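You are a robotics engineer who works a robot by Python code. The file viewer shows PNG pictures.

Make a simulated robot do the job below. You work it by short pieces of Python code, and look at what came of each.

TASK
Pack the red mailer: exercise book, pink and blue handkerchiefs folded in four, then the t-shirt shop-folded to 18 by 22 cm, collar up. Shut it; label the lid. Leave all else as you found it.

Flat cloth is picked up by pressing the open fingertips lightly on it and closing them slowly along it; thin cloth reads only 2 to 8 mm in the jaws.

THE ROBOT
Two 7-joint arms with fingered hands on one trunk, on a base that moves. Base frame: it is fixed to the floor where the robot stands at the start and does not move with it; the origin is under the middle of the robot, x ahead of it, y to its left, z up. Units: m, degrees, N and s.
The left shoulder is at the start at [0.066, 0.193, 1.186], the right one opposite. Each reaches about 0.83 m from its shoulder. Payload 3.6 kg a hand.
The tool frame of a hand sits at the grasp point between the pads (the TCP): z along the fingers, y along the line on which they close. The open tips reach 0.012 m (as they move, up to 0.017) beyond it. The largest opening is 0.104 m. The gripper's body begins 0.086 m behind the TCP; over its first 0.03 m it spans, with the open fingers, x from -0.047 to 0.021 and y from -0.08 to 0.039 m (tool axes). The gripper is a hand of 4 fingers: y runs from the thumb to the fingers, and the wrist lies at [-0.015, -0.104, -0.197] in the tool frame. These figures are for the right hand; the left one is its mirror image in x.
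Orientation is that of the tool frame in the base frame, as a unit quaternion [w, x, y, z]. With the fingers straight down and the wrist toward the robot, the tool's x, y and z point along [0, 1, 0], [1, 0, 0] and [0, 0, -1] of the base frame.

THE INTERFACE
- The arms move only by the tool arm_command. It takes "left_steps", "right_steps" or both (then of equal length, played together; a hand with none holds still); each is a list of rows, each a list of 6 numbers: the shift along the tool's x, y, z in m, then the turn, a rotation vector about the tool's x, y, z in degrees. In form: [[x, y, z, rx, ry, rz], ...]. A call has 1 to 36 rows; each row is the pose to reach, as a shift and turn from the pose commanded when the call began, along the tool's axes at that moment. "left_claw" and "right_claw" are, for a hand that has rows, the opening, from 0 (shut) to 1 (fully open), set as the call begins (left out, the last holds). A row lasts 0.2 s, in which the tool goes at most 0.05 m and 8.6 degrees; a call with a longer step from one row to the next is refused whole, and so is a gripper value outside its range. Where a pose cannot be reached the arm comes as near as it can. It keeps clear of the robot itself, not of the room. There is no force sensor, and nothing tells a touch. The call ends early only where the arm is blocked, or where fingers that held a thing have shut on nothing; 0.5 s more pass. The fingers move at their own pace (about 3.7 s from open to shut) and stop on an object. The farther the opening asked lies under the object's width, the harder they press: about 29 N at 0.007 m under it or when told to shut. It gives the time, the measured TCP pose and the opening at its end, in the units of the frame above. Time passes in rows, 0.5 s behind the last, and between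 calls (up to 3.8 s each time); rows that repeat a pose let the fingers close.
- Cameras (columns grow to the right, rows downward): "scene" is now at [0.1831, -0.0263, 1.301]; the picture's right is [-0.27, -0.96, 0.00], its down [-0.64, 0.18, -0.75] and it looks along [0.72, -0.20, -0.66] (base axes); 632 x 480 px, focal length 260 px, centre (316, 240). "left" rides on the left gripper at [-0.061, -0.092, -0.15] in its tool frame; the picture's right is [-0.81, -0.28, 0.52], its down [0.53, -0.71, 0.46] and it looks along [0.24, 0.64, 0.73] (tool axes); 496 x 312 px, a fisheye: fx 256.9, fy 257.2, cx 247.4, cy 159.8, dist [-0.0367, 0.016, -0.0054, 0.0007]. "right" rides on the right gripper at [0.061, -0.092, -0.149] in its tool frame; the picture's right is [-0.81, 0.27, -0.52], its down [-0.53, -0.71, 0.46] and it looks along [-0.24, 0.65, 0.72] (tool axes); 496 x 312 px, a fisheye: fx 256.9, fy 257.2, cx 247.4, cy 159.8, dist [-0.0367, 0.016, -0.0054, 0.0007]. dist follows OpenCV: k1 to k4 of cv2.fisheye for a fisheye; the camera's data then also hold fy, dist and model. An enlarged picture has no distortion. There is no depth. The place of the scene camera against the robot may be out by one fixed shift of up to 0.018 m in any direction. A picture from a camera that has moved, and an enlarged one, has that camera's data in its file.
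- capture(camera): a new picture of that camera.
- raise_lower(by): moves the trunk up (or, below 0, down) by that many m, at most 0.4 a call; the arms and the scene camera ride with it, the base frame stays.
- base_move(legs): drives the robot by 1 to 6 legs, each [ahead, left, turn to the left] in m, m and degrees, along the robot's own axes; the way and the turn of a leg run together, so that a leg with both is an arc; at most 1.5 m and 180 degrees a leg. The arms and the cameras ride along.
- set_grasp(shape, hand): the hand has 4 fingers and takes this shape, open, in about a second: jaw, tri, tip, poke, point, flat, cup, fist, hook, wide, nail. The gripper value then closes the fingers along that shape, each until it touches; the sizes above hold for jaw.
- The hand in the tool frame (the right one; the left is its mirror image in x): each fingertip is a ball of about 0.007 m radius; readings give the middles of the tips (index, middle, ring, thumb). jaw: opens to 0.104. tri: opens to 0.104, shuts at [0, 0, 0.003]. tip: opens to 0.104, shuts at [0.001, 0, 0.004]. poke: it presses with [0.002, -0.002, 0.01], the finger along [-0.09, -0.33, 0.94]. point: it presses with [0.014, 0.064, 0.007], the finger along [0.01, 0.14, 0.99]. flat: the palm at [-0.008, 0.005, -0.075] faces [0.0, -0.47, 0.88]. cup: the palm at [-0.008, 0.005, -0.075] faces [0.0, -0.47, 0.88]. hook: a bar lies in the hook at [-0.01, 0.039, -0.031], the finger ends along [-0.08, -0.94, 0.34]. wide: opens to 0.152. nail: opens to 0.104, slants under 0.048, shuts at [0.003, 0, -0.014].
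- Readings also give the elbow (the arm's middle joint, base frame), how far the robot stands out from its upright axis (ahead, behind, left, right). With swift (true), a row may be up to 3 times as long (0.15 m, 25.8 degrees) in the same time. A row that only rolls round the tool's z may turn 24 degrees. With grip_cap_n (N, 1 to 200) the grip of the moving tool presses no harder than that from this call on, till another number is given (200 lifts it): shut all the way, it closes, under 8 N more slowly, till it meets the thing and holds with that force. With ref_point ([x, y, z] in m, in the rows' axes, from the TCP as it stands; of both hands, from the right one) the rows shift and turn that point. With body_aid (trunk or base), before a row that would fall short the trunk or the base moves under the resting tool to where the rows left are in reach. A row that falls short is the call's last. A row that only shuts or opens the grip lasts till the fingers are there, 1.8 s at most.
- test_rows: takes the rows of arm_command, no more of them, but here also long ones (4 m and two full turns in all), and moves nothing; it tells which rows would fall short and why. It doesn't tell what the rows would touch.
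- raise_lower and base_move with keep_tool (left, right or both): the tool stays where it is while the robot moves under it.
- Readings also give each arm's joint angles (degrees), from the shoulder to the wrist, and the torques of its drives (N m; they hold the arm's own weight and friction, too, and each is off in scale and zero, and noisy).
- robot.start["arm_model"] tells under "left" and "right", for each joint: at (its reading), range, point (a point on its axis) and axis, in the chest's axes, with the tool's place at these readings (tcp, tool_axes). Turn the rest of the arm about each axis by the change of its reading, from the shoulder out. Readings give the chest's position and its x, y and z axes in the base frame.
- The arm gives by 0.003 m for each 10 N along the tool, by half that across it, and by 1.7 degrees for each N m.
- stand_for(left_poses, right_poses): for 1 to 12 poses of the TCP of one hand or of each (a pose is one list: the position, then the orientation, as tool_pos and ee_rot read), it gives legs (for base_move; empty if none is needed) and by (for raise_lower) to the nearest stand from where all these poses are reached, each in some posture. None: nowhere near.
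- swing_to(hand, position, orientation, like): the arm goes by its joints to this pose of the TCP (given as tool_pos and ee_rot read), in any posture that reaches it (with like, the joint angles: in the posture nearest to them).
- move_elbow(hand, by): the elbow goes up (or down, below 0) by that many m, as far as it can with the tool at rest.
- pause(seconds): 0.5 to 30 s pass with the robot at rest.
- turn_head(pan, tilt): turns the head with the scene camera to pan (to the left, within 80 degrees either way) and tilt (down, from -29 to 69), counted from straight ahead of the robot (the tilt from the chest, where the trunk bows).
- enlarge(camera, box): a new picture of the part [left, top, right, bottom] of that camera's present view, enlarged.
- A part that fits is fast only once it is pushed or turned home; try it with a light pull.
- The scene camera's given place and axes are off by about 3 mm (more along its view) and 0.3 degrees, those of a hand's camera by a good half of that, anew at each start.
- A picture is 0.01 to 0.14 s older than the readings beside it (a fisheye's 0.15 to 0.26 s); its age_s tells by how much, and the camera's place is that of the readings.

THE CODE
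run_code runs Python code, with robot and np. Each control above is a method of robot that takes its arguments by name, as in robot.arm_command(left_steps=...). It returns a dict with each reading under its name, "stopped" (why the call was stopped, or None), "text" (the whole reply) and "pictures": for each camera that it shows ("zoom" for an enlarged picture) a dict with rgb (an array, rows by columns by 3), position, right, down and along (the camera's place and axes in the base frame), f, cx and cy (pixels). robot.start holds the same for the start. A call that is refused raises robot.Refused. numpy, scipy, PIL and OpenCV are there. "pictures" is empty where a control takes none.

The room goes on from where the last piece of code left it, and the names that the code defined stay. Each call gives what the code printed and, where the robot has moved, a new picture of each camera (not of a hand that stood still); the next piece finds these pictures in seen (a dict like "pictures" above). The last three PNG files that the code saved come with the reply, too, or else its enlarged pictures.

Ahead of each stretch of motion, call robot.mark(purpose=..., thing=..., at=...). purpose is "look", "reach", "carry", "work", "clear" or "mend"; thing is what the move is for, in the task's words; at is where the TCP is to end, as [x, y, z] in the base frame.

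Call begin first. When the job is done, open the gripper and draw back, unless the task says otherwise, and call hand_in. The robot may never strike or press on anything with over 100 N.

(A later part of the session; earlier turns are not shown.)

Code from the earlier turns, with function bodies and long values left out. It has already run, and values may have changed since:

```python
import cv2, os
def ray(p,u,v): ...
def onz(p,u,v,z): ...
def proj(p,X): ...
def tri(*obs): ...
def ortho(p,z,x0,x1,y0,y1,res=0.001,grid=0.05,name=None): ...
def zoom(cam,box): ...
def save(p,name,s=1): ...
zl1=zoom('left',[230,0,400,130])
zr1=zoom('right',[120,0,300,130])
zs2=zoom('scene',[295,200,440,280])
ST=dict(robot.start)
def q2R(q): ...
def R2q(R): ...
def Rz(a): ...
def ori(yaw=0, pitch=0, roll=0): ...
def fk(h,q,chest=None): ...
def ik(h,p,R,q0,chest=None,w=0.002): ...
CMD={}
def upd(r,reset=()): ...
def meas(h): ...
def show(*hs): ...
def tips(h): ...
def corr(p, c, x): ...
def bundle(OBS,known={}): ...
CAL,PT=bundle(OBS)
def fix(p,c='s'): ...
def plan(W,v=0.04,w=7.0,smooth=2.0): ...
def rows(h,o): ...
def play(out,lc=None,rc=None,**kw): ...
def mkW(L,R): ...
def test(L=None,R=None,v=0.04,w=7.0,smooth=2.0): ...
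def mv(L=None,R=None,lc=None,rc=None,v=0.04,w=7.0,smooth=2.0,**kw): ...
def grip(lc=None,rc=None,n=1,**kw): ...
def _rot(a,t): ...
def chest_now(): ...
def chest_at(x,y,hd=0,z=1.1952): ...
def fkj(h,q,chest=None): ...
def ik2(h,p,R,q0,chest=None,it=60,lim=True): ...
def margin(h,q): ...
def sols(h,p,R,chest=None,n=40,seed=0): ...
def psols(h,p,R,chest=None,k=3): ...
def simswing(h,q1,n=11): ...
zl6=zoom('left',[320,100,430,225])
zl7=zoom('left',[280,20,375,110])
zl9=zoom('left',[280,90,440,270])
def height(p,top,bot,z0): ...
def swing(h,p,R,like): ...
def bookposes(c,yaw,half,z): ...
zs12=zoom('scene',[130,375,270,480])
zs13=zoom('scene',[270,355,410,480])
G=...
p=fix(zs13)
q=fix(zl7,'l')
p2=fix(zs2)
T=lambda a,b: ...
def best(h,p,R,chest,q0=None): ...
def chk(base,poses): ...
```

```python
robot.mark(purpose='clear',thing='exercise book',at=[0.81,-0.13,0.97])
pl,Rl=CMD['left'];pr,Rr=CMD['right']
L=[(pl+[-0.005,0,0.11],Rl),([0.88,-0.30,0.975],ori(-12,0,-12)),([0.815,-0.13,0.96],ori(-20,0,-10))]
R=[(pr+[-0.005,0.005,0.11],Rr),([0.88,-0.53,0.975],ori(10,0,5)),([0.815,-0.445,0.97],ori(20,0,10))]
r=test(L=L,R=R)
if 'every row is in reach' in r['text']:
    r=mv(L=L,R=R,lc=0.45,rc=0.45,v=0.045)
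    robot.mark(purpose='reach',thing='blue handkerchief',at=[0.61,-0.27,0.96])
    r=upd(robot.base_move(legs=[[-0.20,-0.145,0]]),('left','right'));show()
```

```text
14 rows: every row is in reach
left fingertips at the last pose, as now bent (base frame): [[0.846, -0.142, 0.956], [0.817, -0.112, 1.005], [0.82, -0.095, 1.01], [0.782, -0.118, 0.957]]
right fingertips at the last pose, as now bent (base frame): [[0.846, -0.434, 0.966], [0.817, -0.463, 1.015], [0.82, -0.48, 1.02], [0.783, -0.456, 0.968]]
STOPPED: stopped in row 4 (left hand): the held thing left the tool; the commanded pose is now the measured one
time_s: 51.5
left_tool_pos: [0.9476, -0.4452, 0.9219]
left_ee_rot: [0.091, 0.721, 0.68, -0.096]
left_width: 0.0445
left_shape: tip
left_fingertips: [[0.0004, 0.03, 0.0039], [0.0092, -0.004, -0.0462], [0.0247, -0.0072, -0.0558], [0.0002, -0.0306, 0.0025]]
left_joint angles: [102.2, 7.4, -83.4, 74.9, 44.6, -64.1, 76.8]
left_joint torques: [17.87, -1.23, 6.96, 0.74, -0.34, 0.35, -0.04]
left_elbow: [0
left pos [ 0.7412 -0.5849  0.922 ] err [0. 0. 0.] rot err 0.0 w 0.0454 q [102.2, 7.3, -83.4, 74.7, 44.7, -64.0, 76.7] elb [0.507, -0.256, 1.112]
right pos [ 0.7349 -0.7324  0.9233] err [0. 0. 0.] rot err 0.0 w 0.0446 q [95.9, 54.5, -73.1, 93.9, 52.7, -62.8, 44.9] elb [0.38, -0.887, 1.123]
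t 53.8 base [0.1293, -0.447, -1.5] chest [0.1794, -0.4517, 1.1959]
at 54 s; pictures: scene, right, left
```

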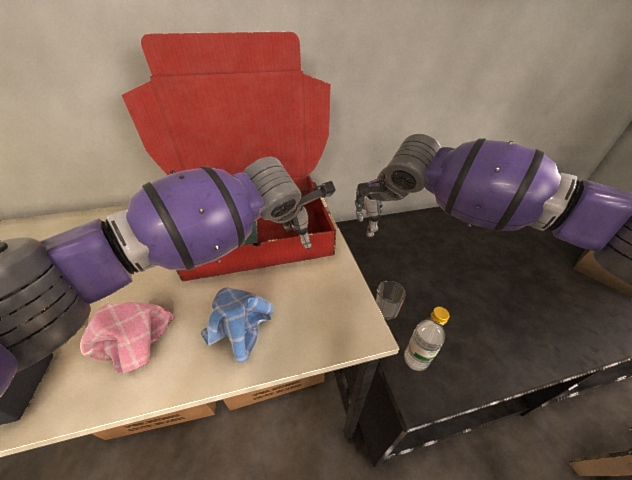

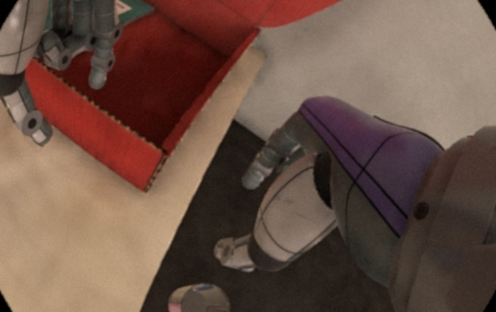

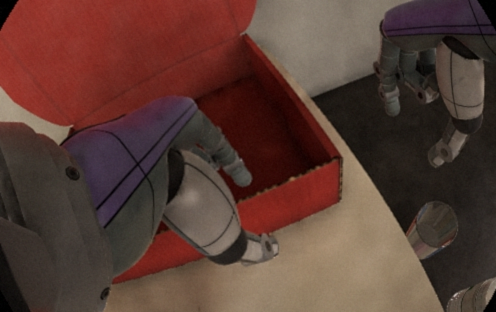

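```python
class Stop(Exception): pass
_play=play
def play(out,lc=None,rc=None,**kw):
    r=_play(out,lc,rc,**kw)
    if r.get('stopped'):
        show(); raise Stop(r['stopped'])
    return r
def go(L=None,R=None,lc=None,rc=None,v=0.04,w=7.0,smooth=2.0,**kw):
    out=plan(mkW(L,R),v,w,smooth);N=len(next(iter(out.values())))
    idx=list(range(N)) if N<=36 else list(np.linspace(0,N-1,36).round().astype(int))
    r=robot.test_rows(**{h+'_steps':rows(h,[out[h][i] for i in idx]) for h in out})
    if 'every row is in reach' not in r['text']: raise Stop(r['text'])
    return play(out,lc,rc,**kw)
def overlay(p,X,name,c='s',s=1,col=(255,255,0),rad=3):
    im=cv2.resize(np.ascontiguousarray(p['rgb']),None,fx=s,fy=s,interpolation=cv2.INTER_CUBIC)
    for u,v in proj(fix(p,c),X): cv2.circle(im,(int(round((u+.5)*s)),int(round((v+.5)*s))),rad,col,1)
    save(im,name);return im
z=zoom('scene',[165,160,355,300])
overlay(z,[PT[k] for k in PT if k.startswith('box')],'a.png',s=1.5);
zs14=zoom('scene',[185,275,295,370]);save(zs14,'b.png',1.5)
```

```text
at 54 s; pictures: a.png, b.png
```

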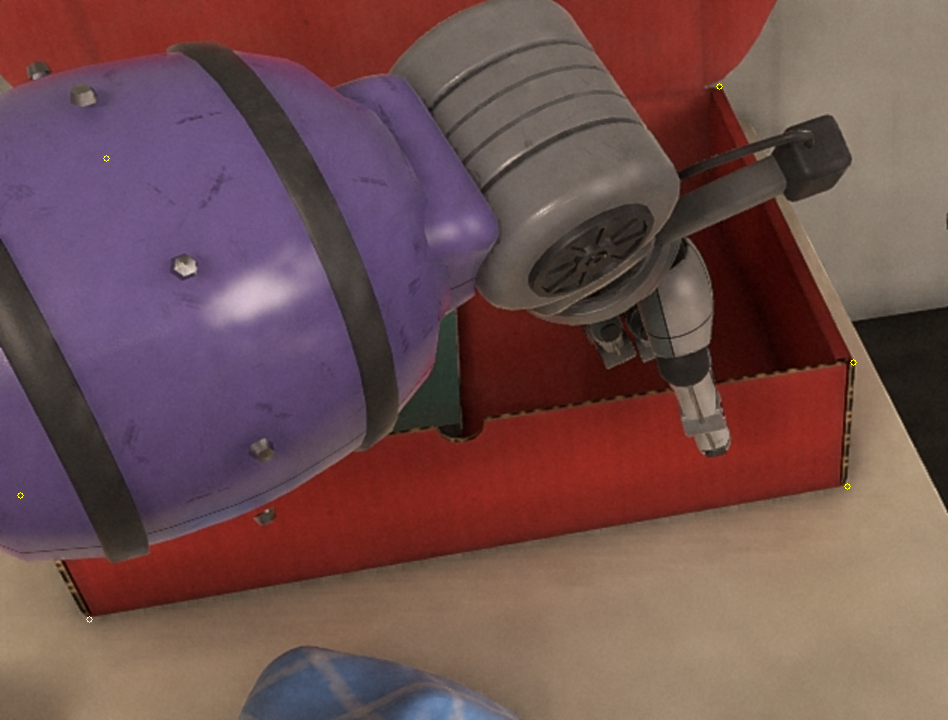

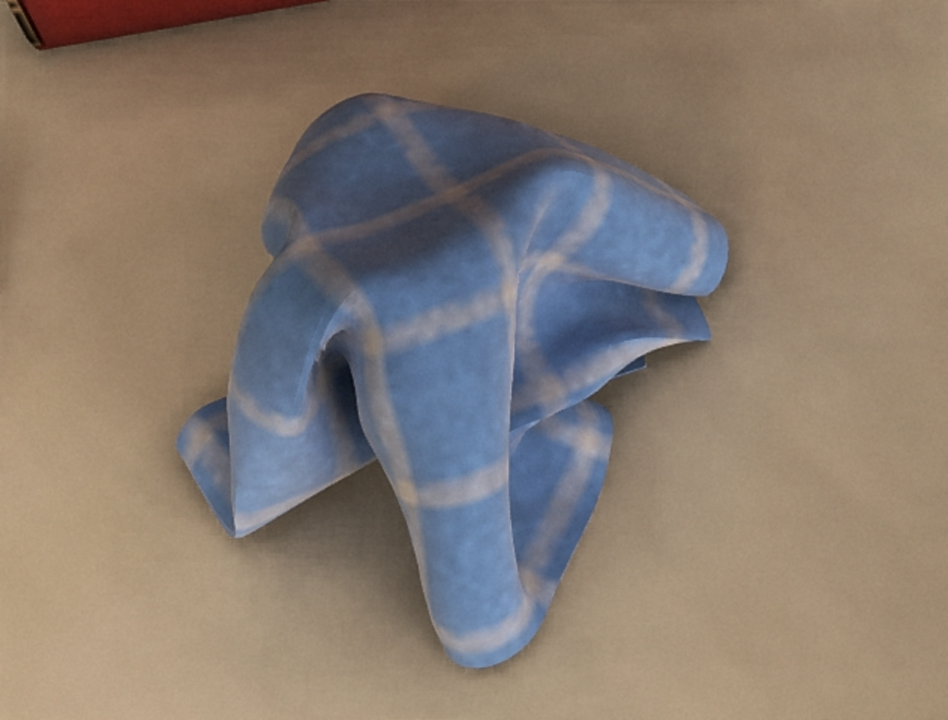

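```python
show()
p=fix(zs13);q=fix(zs14)
print('B',tri((p,690/1.5,287/1.5),(q,710/1.5,340/1.5)),'under',onz(q,646/1.5,368/1.5,0.824))
print('B edge1',tri((p,668/1.5,240/1.5),(q,696/1.5,297/1.5)),'A',tri((p,205/1.5,420/1.5),(q,177/1.5,440/1.5)))
zr14=zoom('right',[0,150,120,312]);zs15=zoom('scene',[240,300,285,335])
```

```text
left pos [ 0.7412 -0.5849  0.922 ] err [0. 0. 0.] rot err 0.0 w 0.0454 q [102.2, 7.3, -83.4, 74.7, 44.7, -64.0, 76.7] elb [0.507, -0.256, 1.112]
right pos [ 0.7349 -0.7324  0.9233] err [0. 0. 0.] rot err 0.0 w 0.0446 q [95.9, 54.5, -73.1, 93.9, 52.7, -62.8, 44.9] elb [0.38, -0.887, 1.123]
t 53.8 base [0.1293, -0.447, -1.5] chest [0.1794, -0.4517, 1.1959]
B (array([ 0.6141, -0.4753,  0.8222]), [0.0001, 0.0001]) under [ 0.6094 -0.4573  0.824 ]
B edge1 (array([ 0.6258, -0.4738,  0.8261]), [0.0001, 0.0001]) A (array([ 0.6228, -0.3371,  0.8265]), [0.0002, 0.0002])
at 54 s; pictures: 087_zoom.png, 088_zoom.png
```

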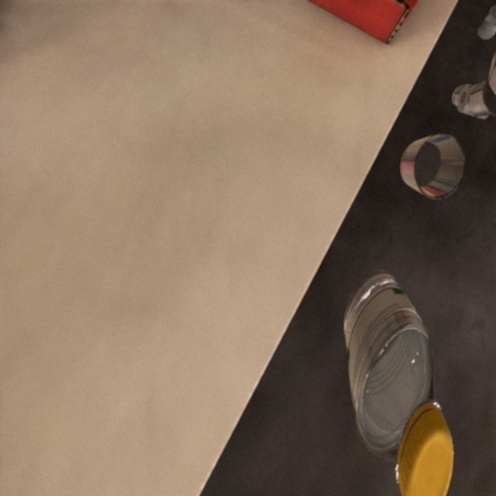

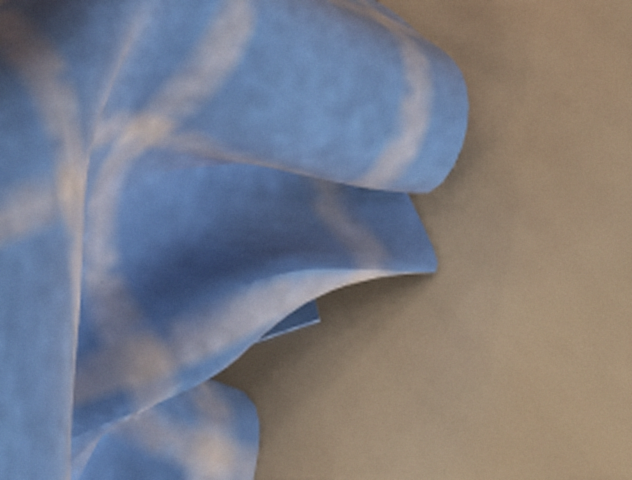

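```python
def curve3d(p,P,q,Q,n=None):
    # P: pixels in p; Q: polyline in q; nearest ray pair
    Q=np.array(Q,float);t=np.linspace(0,len(Q)-1,200);D=np.stack([np.interp(t,range(len(Q)),Q[:,i]) for i in(0,1)],1)
    for u,v in P:
        c=[tri((p,u,v),(q,a,b)) for a,b in D];X,e=min(c,key=lambda x:x[1][0]);print((u,v),X,e[0])
p=fix(zs13);q=fix(zs15)
print('B near hem');curve3d(q,[(437,272),(380,277),(330,290),(290,315),(255,345),(200,385)],p,np.array([(690,287),(665,300),(640,320),(628,345),(620,370),(600,400)])/1.5)
print('right lobe hem');curve3d(q,[(467,120),(440,188),(400,193),(330,182),(260,168)],p,np.array([(694,200),(688,228),(665,238),(620,241),(590,240)])/1.5)
print('hemline',tri((q,322,205),(p,632/1.5,250/1.5)))
q=fix(zl7,'l')
print('A hem');curve3d(p,np.array([(205,420),(235,475),(265,510),(300,547)])/1.5,q,np.array([(1030,527),(1060,495),(1090,455),(1100,410)])/1.3-[496,0])
print('A other hem');curve3d(p,np.array([(225,375),(270,330),(325,272)])/1.5,q,np.array([(1030,527),(960,518),(900,502),(845,475)])/1.3-[496,0])
```

```text
B near hem
(437, 272) [ 0.6143 -0.4756  0.8216] 0.0001
(380, 277) [ 0.6123 -0.4674  0.8273] 0.0
(330, 290) [ 0.61   -0.46    0.8308] 0.0
(290, 315) [ 0.6071 -0.4538  0.8315] 0.0
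(255, 345) [ 0.6025 -0.4483  0.8335] 0.0
(200, 385) [ 0.5962 -0.4402  0.837 ] 0.0
right lobe hem
(467, 120) [ 0.6317 -0.4842  0.8324] 0.0005
(440, 188) [ 0.6274 -0.4786  0.8236] 0.0
(400, 193) [ 0.6267 -0.4726  0.8259] 0.0
(330, 182) [ 0.6266 -0.4628  0.8335] 0.0
(260, 168) [ 0.6267 -0.4534  0.8412] 0.0
hemline (array([ 0.6251, -0.4612,  0.8307]), [0.0003, 0.0003])
A hem
(np.float64(136.66666666666666), np.float64(280.0)) [ 0.6221 -0.3366  0.8258] 0.0007
(np.float64(156.66666666666666), np.float64(316.6666666666667)) [ 0.6092 -0.3417  0.8247] 0.0
(np.float64(176.66666666666666), np.float64(340.0)) [ 0.6001 -0.3473  0.8238] 0.0
(np.float64(200.0), np.float64(364.6666666666667)) [ 0.589  -0.3536  0.8321] 0.0002
A other hem
(np.float64(150.0), np.float64(250.0)) [ 0.6302 -0.3444  0.829 ] 0.0001
(np.float64(180.0), np.float64(220.0)) [ 0.6374 -0.3588  0.8271] 0.0
(np.float64(216.66666666666666), np.float64(181.33333333333334)) [ 0.6462 -0.3772  0.8277] 0.0001
at 54 s; pictures: none, as the robot has not moved
```

```python
RA=ori(-22,0,-10);pA=np.array([0.621,-0.3555,0.8285])-RA@[0,0,0.0037]
RB=ori(20,-10,20);pB=np.array([0.618,-0.466,0.8285])-RB@[0,0.0185,0.004]
print(pA,pB)
robot.mark(purpose='reach',thing='blue handkerchief',at=[float(a) for a in pA])
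L=[([0.72,-0.55,0.96],ori(-5,0,-13)),([0.625,-0.345,0.94],RA),(pA+[0,0.003,0.025],RA)]
R=[([0.72,-0.71,0.945],ori(3,0,3)),(pB+[0,-0.05,0.08],RB),(pB+[0,-0.004,0.025],RB)]
r=go(L=L,R=R,lc=0.22,rc=0.22,v=[0.04,0.045,0.03],grip_cap_n=200);show()
print(ST['left_fingertips'],ST['right_fingertips']);print(tips('left')[[0,3]],tips('right')[[0,3]])
zl=zoom('left',[215,150,355,290]);zr=zoom('right',[140,150,280,290])
```

```text
[ 0.6212 -0.3549  0.8321] [ 0.602  -0.4733  0.8354]
left pos [ 0.6211 -0.3518  0.8566] err [-0.0001  0.0001 -0.0005] rot err 0.3 w 0.0226 q [91.1, 54.8, -86.0, 115.9, 46.8, -49.3, 55.0] elb [0.393, -0.026, 1.102]
right pos [ 0.6024 -0.4772  0.86  ] err [ 0.0004  0.0001 -0.0004] rot err 0.3 w 0.0224 q [86.2, 39.5, -76.6, 108.4, 57.3, -59.6, 55.4] elb [0.415, -0.827, 1.063]
t 56.7 base [0.129, -0.4472, -1.5] chest [0.1793, -0.4516, 1.1963]
[[-0.0002, 0.0186, 0.0036], [0.0092, -0.004, -0.0462], [0.0247, -0.0072, -0.0558], [0.0003, -0.0202, 0.0026]] [[-0.0002, 0.0175, 0.0043], [-0.0094, -0.0041, -0.0465], [-0.024, -0.0064, -0.0559], [0.0004, -0.0199, 0.0031]]
[[ 0.638  -0.3595  0.853 ]
 [ 0.6023 -0.3444  0.8541]] [[ 0.6175 -0.4704  0.8529]
 [ 0.583  -0.4826  0.8607]]
at 57 s; pictures: scene, right, left, 091_zoom.png, 092_zoom.png
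```

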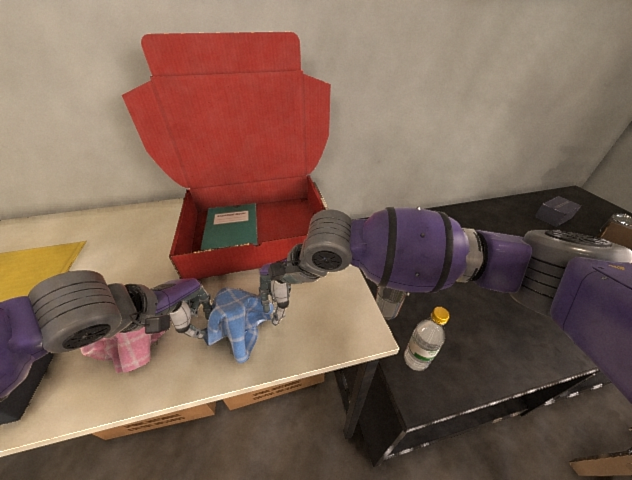

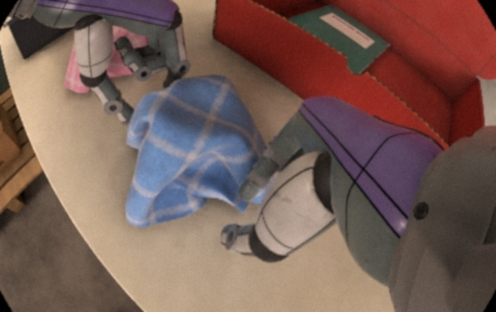

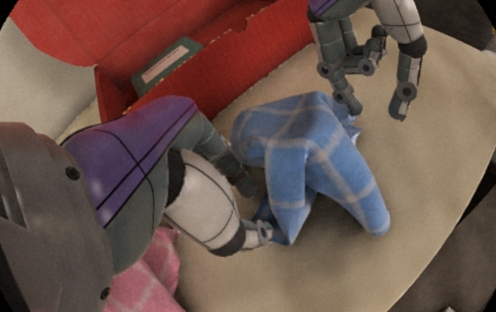

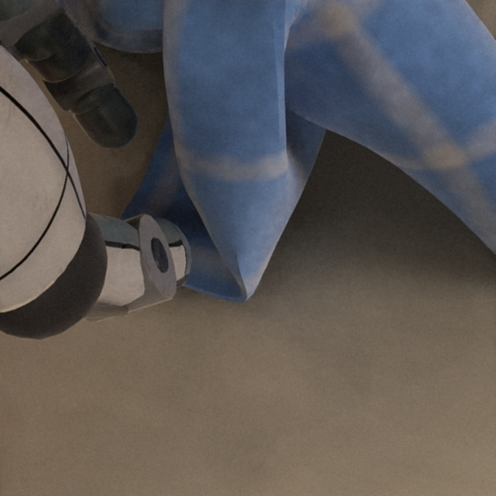

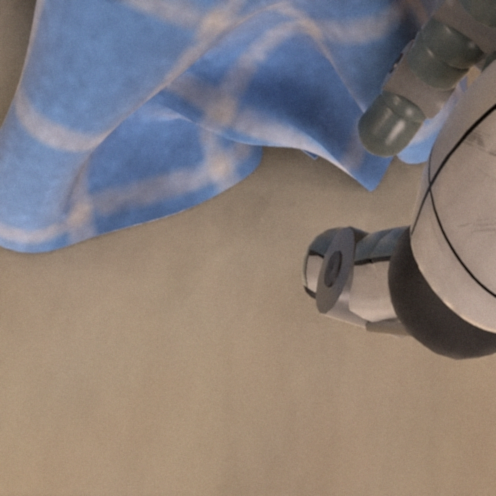

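```python
RA=ori(-22,1.5,-10);pA=np.array([0.6205,-0.3555,0.8287])-RA@[0,0,0.0032]
r=go(L=[(pA,RA)],R=[(pB,RB)],v=0.012,smooth=1);show()
print(tips('left')[[0,3]],tips('right')[[0,3]])
z0=zoom('left',[215,150,355,290])
r=grip(lc=0,n=1);show('left');print(tips('left')[[0,3]],ST['left_fingertips'])
zl=zoom('left',[215,150,355,290]);zr=zoom('right',[140,150,280,290])
```

```text
left pos [ 0.6207 -0.355   0.8333] err [ 0.0001 -0.      0.0014] rot err 0.2 w 0.0229 q [87.2, 53.9, -86.0, 114.4, 40.7, -46.4, 57.0] elb [0.39, -0.029, 1.088]
right pos [ 0.6026 -0.473   0.8363] err [0.0006 0.0003 0.0009] rot err 0.3 w 0.0225 q [83.8, 38.1, -77.4, 106.0, 54.8, -57.3, 54.9] elb [0.412, -0.821, 1.051]
t 57.9 base [0.129, -0.4472, -1.5] chest [0.1789, -0.4516, 1.1964]
[[ 0.6377 -0.3627  0.8302]
 [ 0.602  -0.3476  0.8302]] [[ 0.6177 -0.4662  0.8292]
 [ 0.5832 -0.4784  0.837 ]]
left pos [ 0.6208 -0.355   0.8334] err [ 0.0002 -0.      0.0015] rot err 0.1 w 0.0 q [87.1, 54.0, -86.0, 114.4, 40.6, -46.3, 57.1] elb [0.389, -0.029, 1.087]
t 60.0 base [0.129, -0.4472, -1.5] chest [0.1788, -0.4517, 1.1963]
[[ 0.6279 -0.3598  0.8285]
 [ 0.6178 -0.3551  0.8304]] [[-0.0009, 0.0083, 0.0054], [0.0091, -0.0042, -0.0539], [0.0242, -0.0071, -0.062], [-0.0007, -0.0028, 0.0031]]
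at 60 s; pictures: scene, right, left, 096_zoom.png, 098_zoom.png, 099_zoom.png
```

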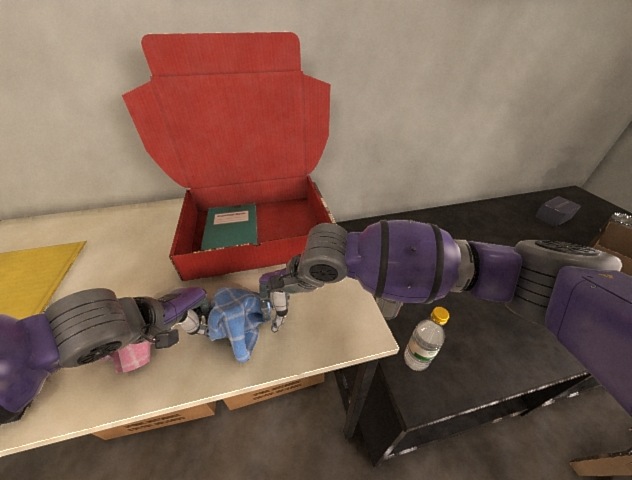

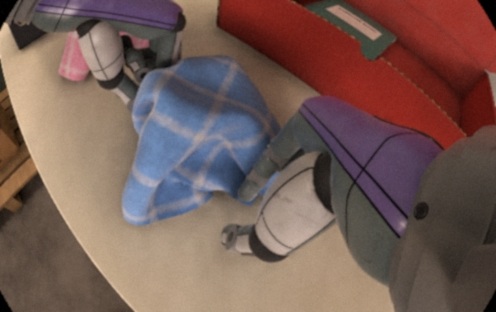

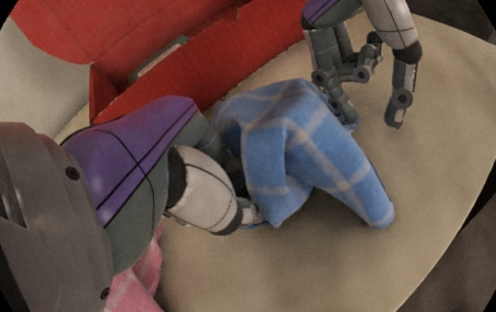

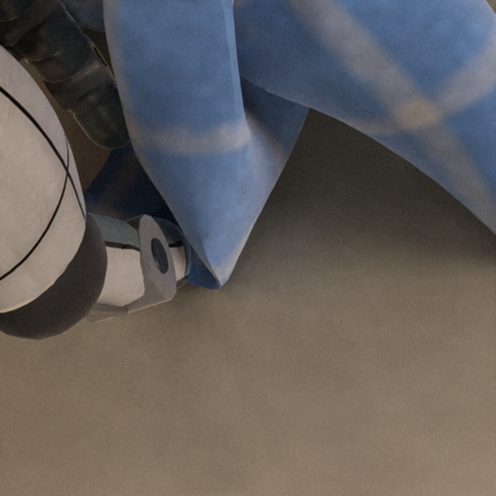

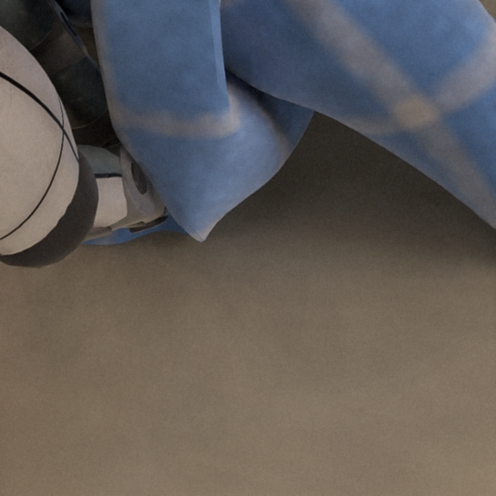

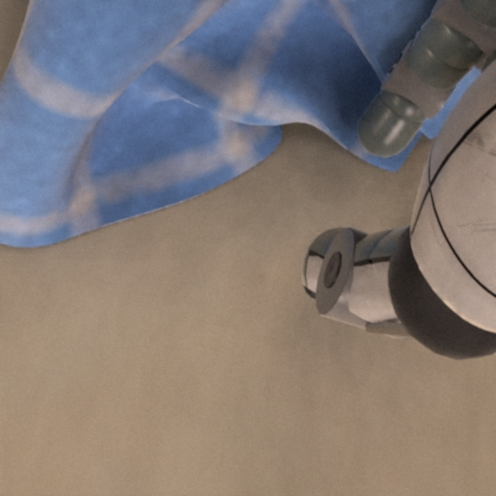

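```python
robot.mark(purpose='work',thing='blue handkerchief',at=[0.615,-0.345,0.857])
try: r=go(L=[(pA+[-0.005,0.01,0.025],RA)],v=0.012,smooth=1)
except Stop as e: print(e)
show('left');print(ST['left_fingertips'])
zl=zoom('left',[200,140,340,280]);zs=zoom('scene',[170,280,300,375])
```

```text
left pos [ 0.6157 -0.3447  0.857 ] err [0.0001 0.0003 0.0001] rot err 0.2 w 0.0 q [90.9, 57.1, -86.9, 118.0, 44.1, -47.5, 56.6] elb [0.384, -0.018, 1.105]
t 61.3 base [0.129, -0.4472, -1.5] chest [0.1792, -0.4516, 1.1961]
[[-0.0014, 0.0067, 0.0052], [0.009, -0.0021, -0.0594], [0.0253, -0.0034, -0.0651], [-0.0011, -0.0009, 0.0019]]
at 61 s; pictures: scene, left, 103_zoom.png, 104_zoom.png
```

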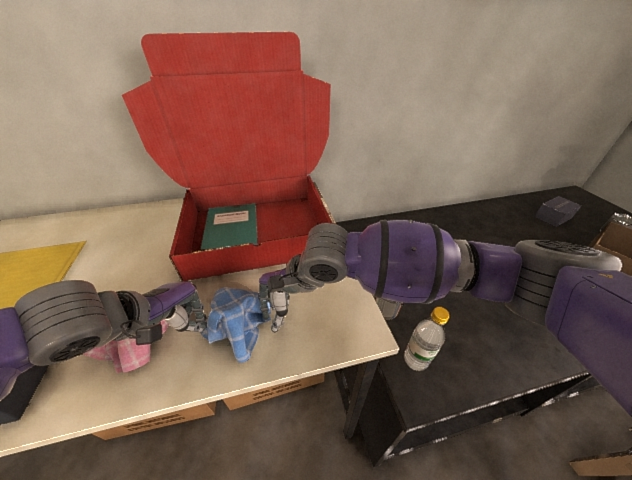

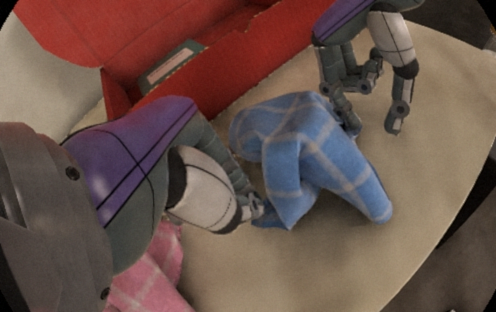

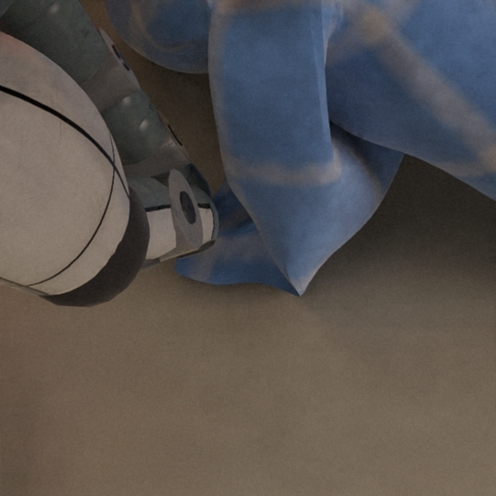

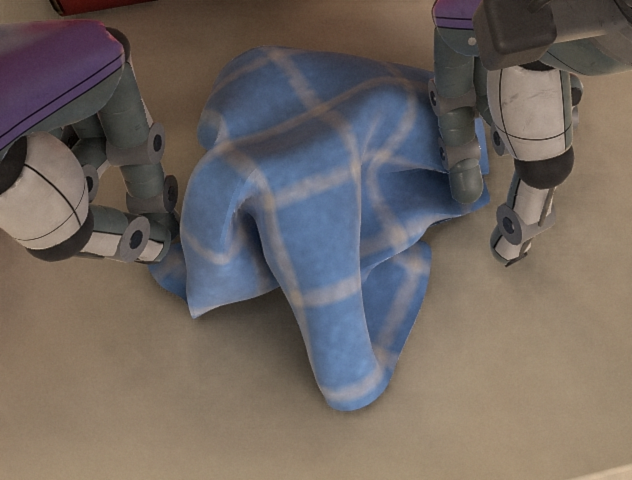

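```python
p=fix(zs);q=fix(zl,'l')
print('A',tri((p,148,266),(q,177,268)),'A2',tri((p,193,319),(q,303,294)))
print(onz(q,215,200,0.826),onz(q,240,255,0.825));print(tips('left')[[0,3]])
ortho(q,0.825,0.56,0.70,-0.42,-0.28,res=0.0003,grid=0.02,name='a.png');
```

```text
A (array([ 0.6235, -0.3368,  0.8271]), [0.0004, 0.0004]) A2 (array([ 0.5937, -0.3547,  0.8283]), [0.0003, 0.0003])
[ 0.6314 -0.3568  0.826 ] [ 0.6149 -0.351   0.825 ]
[[ 0.6212 -0.3494  0.8523]
 [ 0.6144 -0.3457  0.8553]]
at 61 s; pictures: a.png
```

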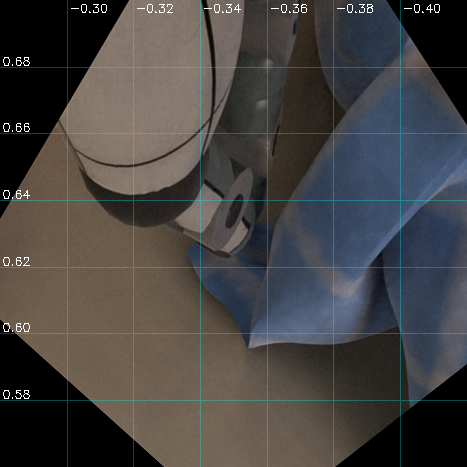

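```python
pl,Rl=CMD['left'];pr,Rr=CMD['right']
pl1=pl+[-0.002,0,-0.0238]
r=go(L=[(pl1,Rl)],v=0.012,smooth=1);print(tips('left')[[0,3]])
r=go(L=[(pl1+[-0.04,0.018,0],Rl)],R=[(pr+[-0.04,-0.048,-0.0005],Rr)],v=0.012,smooth=1.5);show()
print(tips('left')[[0,3]],tips('right')[[0,3]])
zs=zoom('scene',[170,275,310,385]);zl=zoom('left',[200,100,400,300]);zr=zoom('right',[90,90,290,290])
```

```text
[[ 0.6144 -0.3488  0.8297]
 [ 0.6095 -0.3417  0.8322]]
left pos [ 0.5734 -0.3271  0.8332] err [-0.0002 -0.0001  0.0001] rot err 0.2 w 0.0003 q [84.0, 62.9, -86.7, 124.2, 35.7, -45.7, 60.5] elb [0.352, 0.001, 1.098]
right pos [ 0.5632 -0.5203  0.8362] err [0.0012 0.001  0.0013] rot err 0.4 w 0.0235 q [80.2, 49.3, -76.5, 116.5, 54.0, -55.4, 55.0] elb [0.372, -0.867, 1.059]
t 64.3 base [0.1291, -0.4472, -1.5] chest [0.1793, -0.4515, 1.1961]
[[ 0.5697 -0.3312  0.8321]
 [ 0.5764 -0.3213  0.8333]] [[ 0.5797 -0.5129  0.8294]
 [ 0.5438 -0.5257  0.8368]]
at 64 s; pictures: scene, right, left, 110_zoom.png, 111_zoom.png, 112_zoom.png
```

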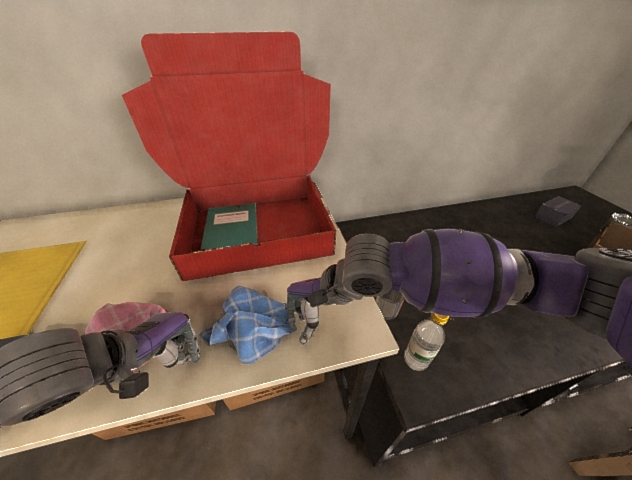

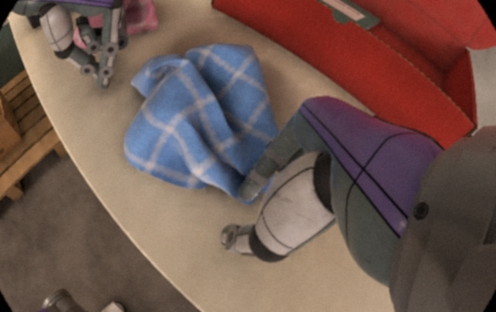

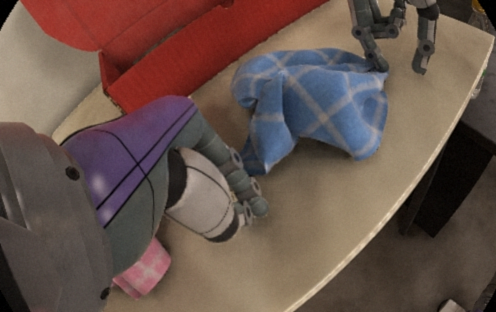

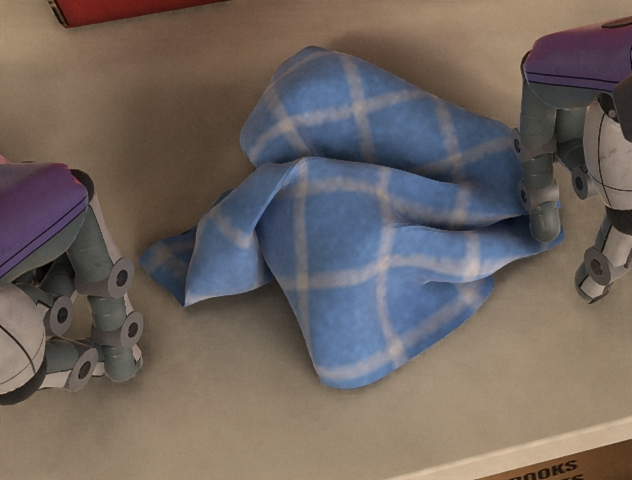

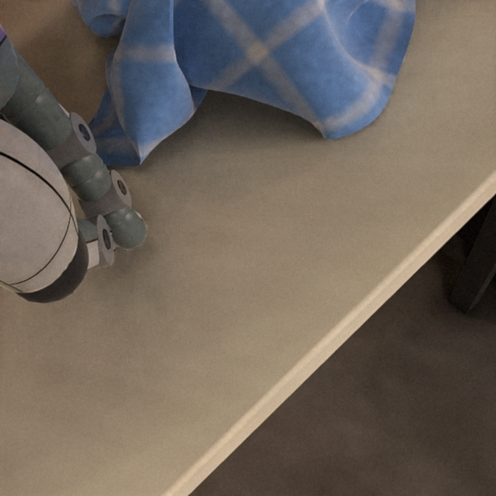

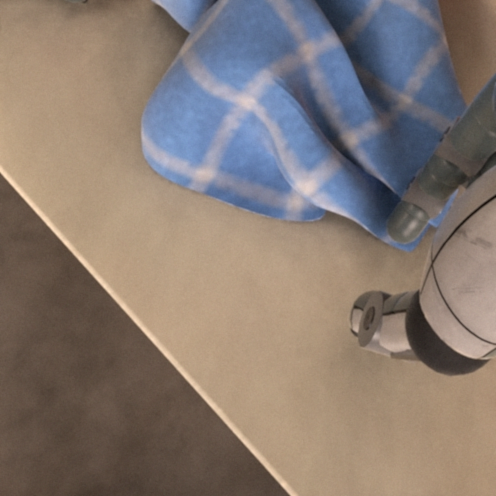

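```python
robot.mark(purpose='mend',thing='blue handkerchief',at=[0.61,-0.33,0.92])
r=go(L=[(CMD['left'][0]+[0,0,0.03],CMD['left'][1]),([0.605,-0.325,0.915],ori(-15,0,-10))],R=[(CMD['right'][0]+[0,-0.003,0.03],CMD['right'][1]),([0.585,-0.53,0.915],ori(-10,0,10))],v=0.03,smooth=1)
r=upd(robot.set_grasp(shape='tri',hand='left'));r=upd(robot.set_grasp(shape='tri',hand='right'));show()
print(ST['left_fingertips'],ST['right_fingertips'])
zs=zoom('scene',[180,275,310,380]);zl=zoom('left',[230,90,400,260]);zr=zoom('right',[100,70,290,260])
```

```text
left pos [ 0.605  -0.3253  0.9147] err [ 0.     -0.0003 -0.0003] rot err 0.4 w 0.0954 q [95.0, 62.0, -81.9, 125.9, 49.6, -57.5, 61.4] elb [0.37, -0.002, 1.129]
right pos [ 0.5849 -0.5296  0.9147] err [-0.0001  0.0004 -0.0003] rot err 0.3 w 0.0952 q [85.9, 42.2, -74.5, 130.6, 31.5, -91.0, 91.8] elb [0.406, -0.839, 1.067]
t 68.9 base [0.129, -0.4472, -1.5] chest [0.1792, -0.4516, 1.1967]
[[-0.0088, 0.0588, 0.0029], [0.0086, 0.0593, 0.0042], [0.0247, -0.007, -0.0561], [-0.0001, -0.0599, 0.0015]] [[0.0079, 0.0566, 0.0043], [-0.0095, 0.054, 0.0035], [-0.024, -0.0064, -0.0559], [-0.0003, -0.0586, 0.0027]]
at 69 s; pictures: scene, right, left, 118_zoom.png, 119_zoom.png, 120_zoom.png
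```

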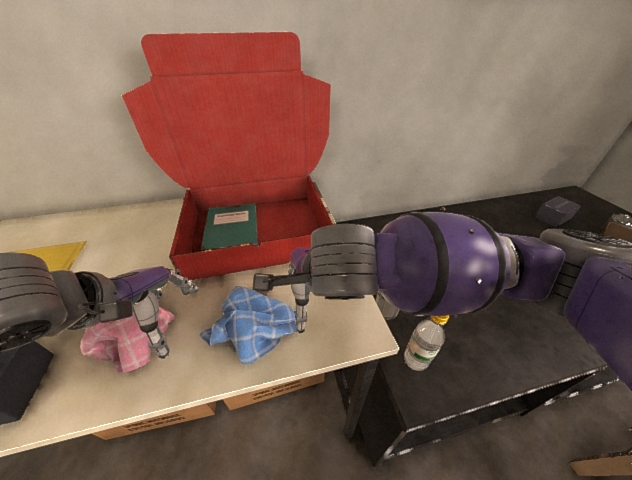

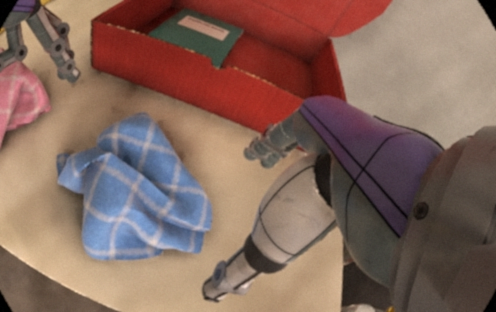

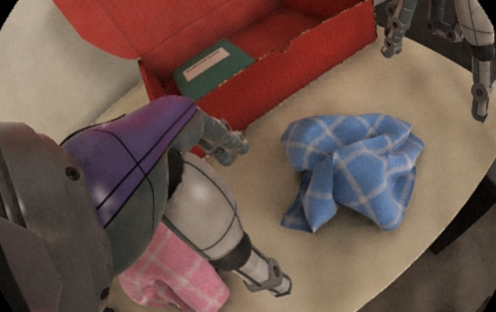

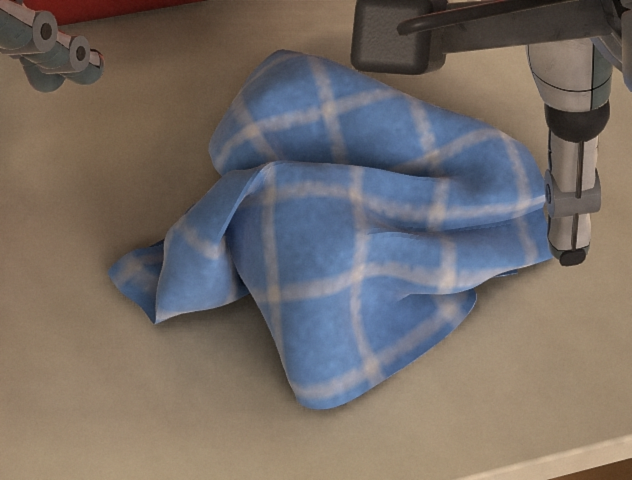

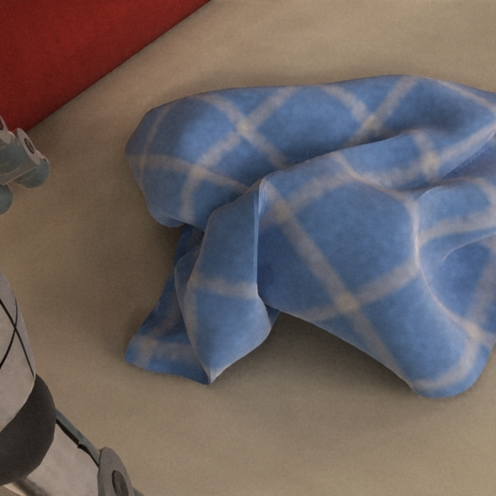

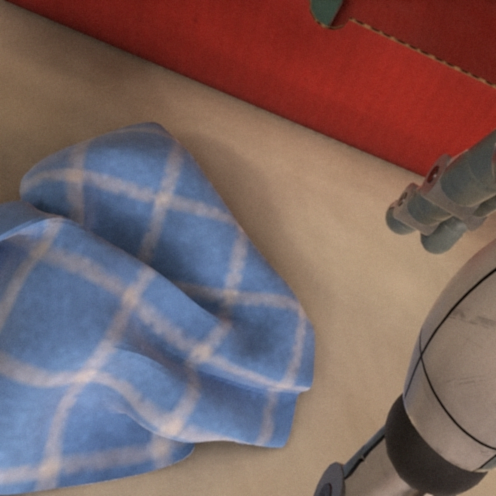

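```python
a=ortho(fix(zr,'r'),0.828,0.53,0.72,-0.55,-0.32,res=0.0004,grid=0.02)
b=ortho(fix(zs),0.828,0.53,0.72,-0.55,-0.32,res=0.0004,grid=0.02)
c=ortho(fix(zl,'l'),0.828,0.53,0.72,-0.55,-0.32,res=0.0004,grid=0.02)
save(np.hstack([b,a]),'a.png');save(c,'b.png')
p=fix(zs);q=fix(zl,'l');s=fix(zr,'r')
print('A',tri((p,108,270),(q,124,359)),'A2',tri((p,156,323),(q,210,384)),'A2 cross',tri((p,200,243),(q,215,288)))
print('B',onz(s,284,447,0.824),'Bx',tri((p,530,252),(s,265,436)),'c1',tri((p,448,280),(s,165,428)),'c2',tri((p,436,213),(s,200,352)),'c3',tri((p,527,208),(s,285,385)))
zs2_=zoom('scene',[270,310,310,345])
```

```text
A (array([ 0.6218, -0.3346,  0.826 ]), [0.0, 0.0]) A2 (array([ 0.5903, -0.3548,  0.8273]), [0.0002, 0.0002]) A2 cross (array([ 0.6083, -0.3786,  0.8504]), [0.0012, 0.0012])
B [ 0.5708 -0.5195  0.824 ] Bx (array([ 0.5696, -0.5094,  0.8376]), [0.0007, 0.0007]) c1 (array([ 0.5599, -0.4728,  0.8512]), [0.0016, 0.0016]) c2 (array([ 0.5901, -0.4744,  0.8533]), [0.0006, 0.0006]) c3 (array([ 0.5955, -0.5135,  0.8295]), [0.0008, 0.0008])
at 71 s; pictures: a.png, b.png
```

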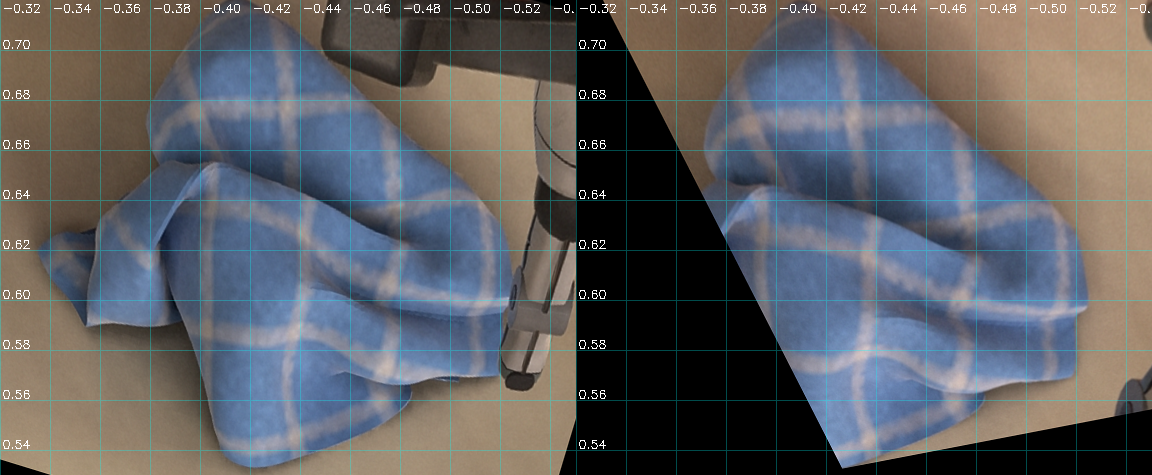

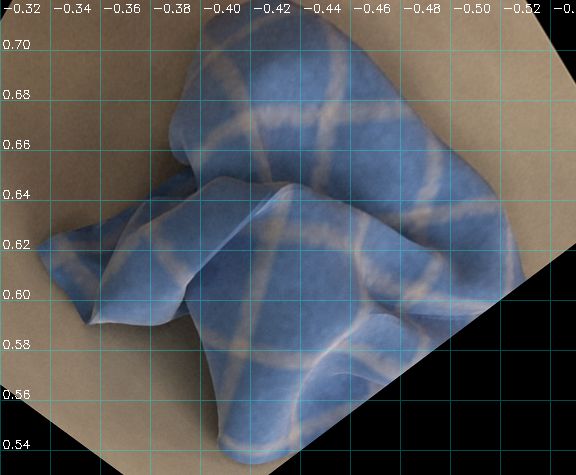

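```python
RB=ori(-5,30,10);cB=np.array([0.566,-0.492,0.8405]);pB=cB-RB@[0,0,0.0035]
robot.mark(purpose='reach',thing='blue handkerchief',at=[float(a) for a in pB])
r=go(R=[(pB+[-0.015,-0.01,0.045],RB),(pB+[-0.012,0,0.012],RB)],rc=0.25,v=[0.006,0.007],w=4,smooth=1.5,grip_cap_n=12);show('right')
r=go(R=[(pB+[-0.004,0,0.0],RB),(pB,RB)],v=0.01,smooth=1);show('right')
print(tips('right'),ST['right_fingertips'])
zr=zoom('right',[150,130,290,270]);zl=zoom('left',[360,70,460,190]);zs=zoom('scene',[240,295,320,365])
```

```text
right pos [ 0.5523 -0.4918  0.8555] err [0.0001 0.0007 0.    ] rot err 0.1 w 0.0259 q [72.3, 36.5, -98.7, 131.2, -27.3, -92.5, 101.6] elb [0.377, -0.812, 0.997]
t 74.8 base [0.129, -0.4472, -1.5] chest [0.1793, -0.4516, 1.1963]
right pos [ 0.5641 -0.4914  0.8428] err [-0.0001  0.0011 -0.0007] rot err 0.1 w 0.0259 q [73.2, 36.1, -99.2, 127.8, -26.8, -89.9, 103.4] elb [0.38, -0.81, 0.998]
t 75.9 base [0.129, -0.4472, -1.5] chest [0.1796, -0.4516, 1.1954]
[[ 0.5836 -0.485   0.8507]
 [ 0.5831 -0.5013  0.8482]
 [ 0.5302 -0.5231  0.8827]
 [ 0.5467 -0.49    0.8293]] [[0.0075, 0.0203, 0.004], [-0.009, 0.0198, 0.0037], [-0.0254, -0.0069, -0.0553], [-0.0006, -0.0219, 0.0029]]
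at 76 s; pictures: scene, right, 127_zoom.png, 128_zoom.png, 129_zoom.png
```

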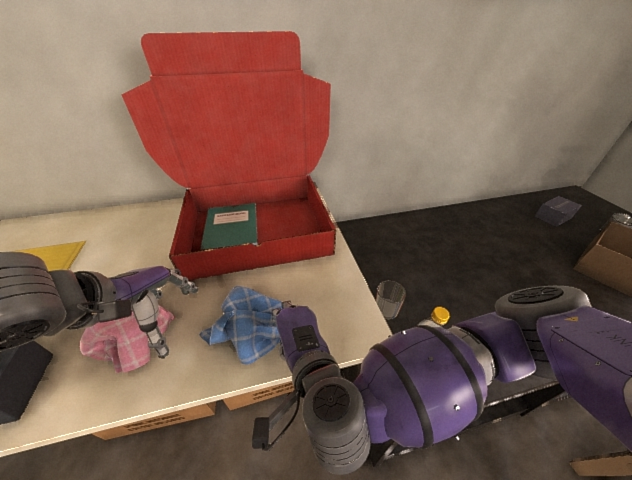

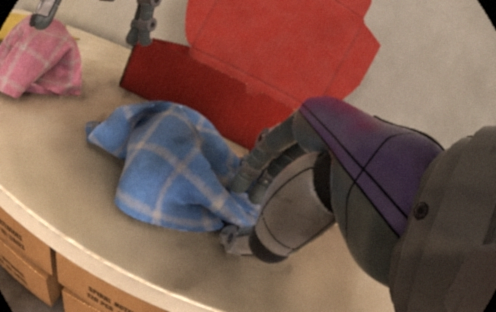

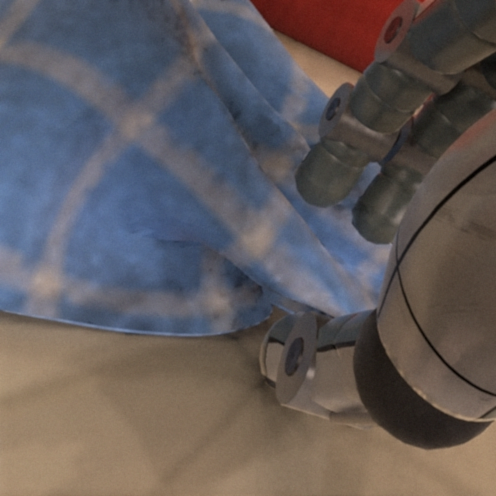

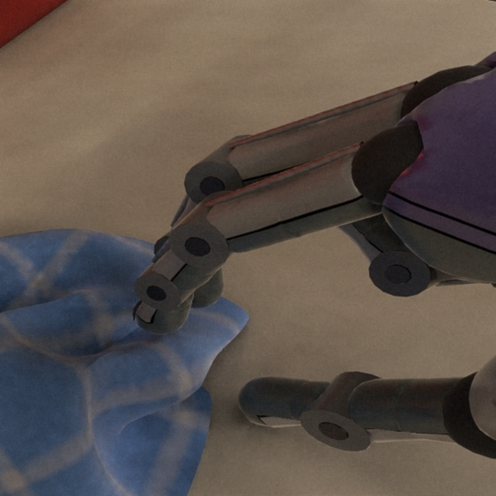

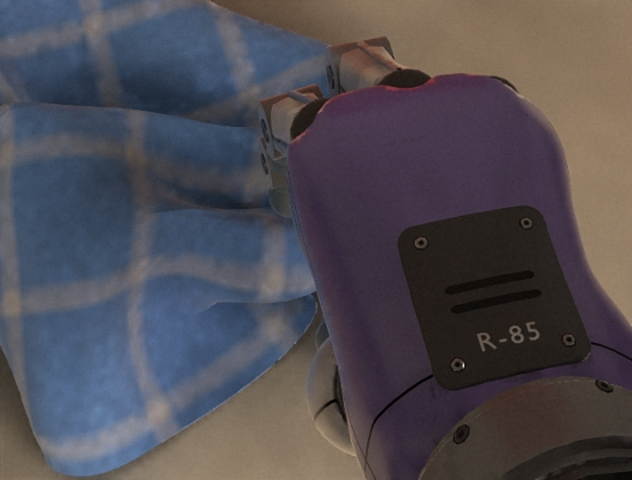

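```python
def close_along(dL=None,dR=None,n=5,lc=0,rc=0,hold=1,**kw):
    out={}
    for h,d in(('left',dL),('right',dR)):
        if d is not None:
            p,R=CMD[h];out[h]=[(p+np.array(d)*min(1,k/n),R) for k in range(1,n+1+hold)]
    return play(out,lc if dL is not None else None,rc if dR is not None else None,**kw)
r=close_along(dR=[0.011,0,-0.0055],n=5,hold=2);show('right');print(tips('right'),ST['right_fingertips'])
robot.mark(purpose='work',thing='blue handkerchief',at=[0.58,-0.50,0.88])
r=go(R=[(CMD['right'][0]+[0.003,-0.01,0.045],RB)],v=0.015,smooth=1);show('right');print(ST['right_fingertips'])
zr=zoom('right',[130,130,290,290]);zl=zoom('left',[340,50,460,190])
```

```text
right pos [ 0.5753 -0.4912  0.8382] err [0.0001 0.0013 0.0002] rot err 0.1 w 0.0 q [73.4, 35.9, -98.4, 125.6, -26.1, -87.8, 103.8] elb [0.382, -0.809, 0.999]
t 80.1 base [0.129, -0.4472, -1.5] chest [0.1796, -0.4516, 1.1954]
[[ 0.5811 -0.4819  0.8379]
 [ 0.5792 -0.4988  0.8334]
 [ 0.5399 -0.5232  0.8799]
 [ 0.5712 -0.4899  0.8305]] [[0.0091, 0.0041, 0.0044], [-0.0082, 0.0015, 0.0051], [-0.0254, -0.0073, -0.0576], [0.0001, -0.0075, 0.0047]]
right pos [ 0.5781 -0.502   0.8829] err [-0.0001  0.0005 -0.0001] rot err 0.1 w 0.0 q [77.4, 38.9, -95.5, 132.9, -20.5, -90.5, 100.1] elb [0.388, -0.823, 1.019]
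t 81.6 base [0.129, -0.4472, -1.5] chest [0.1795, -0.4516, 1.1955]
[[0.0085, 0.0033, 0.0049], [-0.0081, -0.0021, 0.0032], [-0.025, -0.004, -0.0642], [0.0009, -0.0047, 0.0031]]
at 82 s; pictures: scene, right, 134_zoom.png, 135_zoom.png
```

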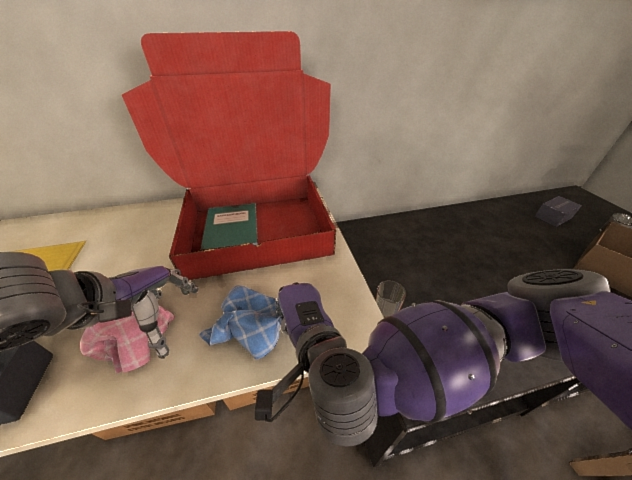

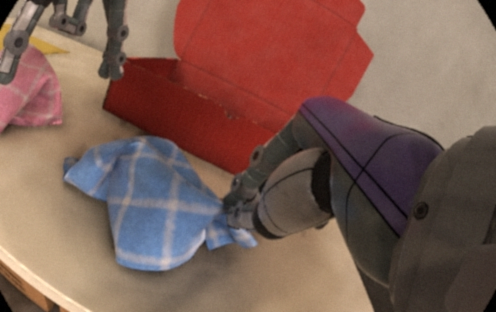

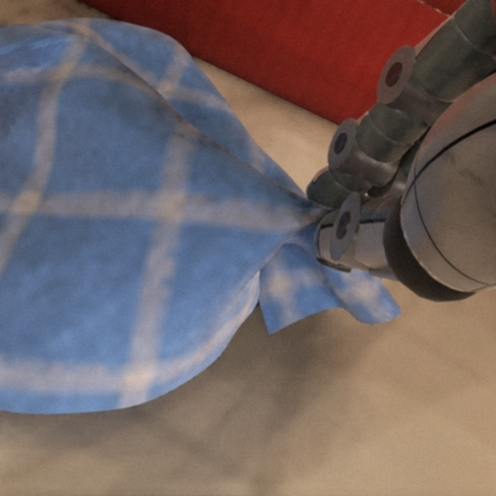

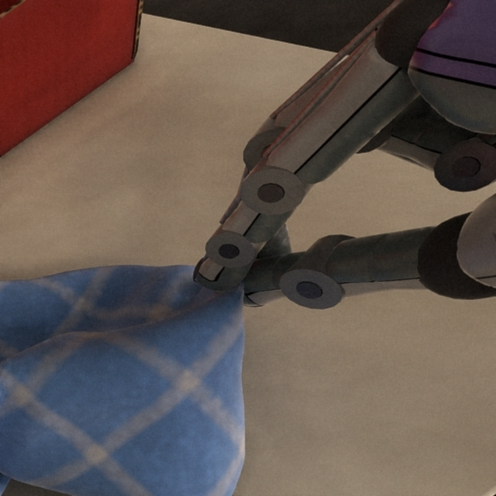

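```python
RB2=ori(10,25,15)
robot.mark(purpose='work',thing='blue handkerchief',at=[0.635,-0.52,1.11])
r=go(R=[([0.60,-0.50,0.98],ori(0,28,12)),([0.635,-0.52,1.11],RB2)],v=0.03,smooth=2,grip_cap_n=8);show('right');print(ST['right_fingertips'])
zl=zoom('left',[280,0,460,200]);zs=zoom('scene',[220,170,360,360])
```

```text
right pos [ 0.6348 -0.519   1.1098] err [-0.0002  0.001  -0.0002] rot err 0.1 w 0.0 q [108.7, 53.3, -70.4, 134.1, 42.2, -66.9, 76.6] elb [0.394, -0.884, 1.168]
t 84.5 base [0.129, -0.4472, -1.5] chest [0.1795, -0.4517, 1.1957]
[[0.0089, 0.0041, 0.0053], [-0.0081, -0.0021, 0.0032], [-0.025, -0.004, -0.0642], [0.0009, -0.0047, 0.0031]]
at 85 s; pictures: scene, right, 139_zoom.png, 140_zoom.png
```

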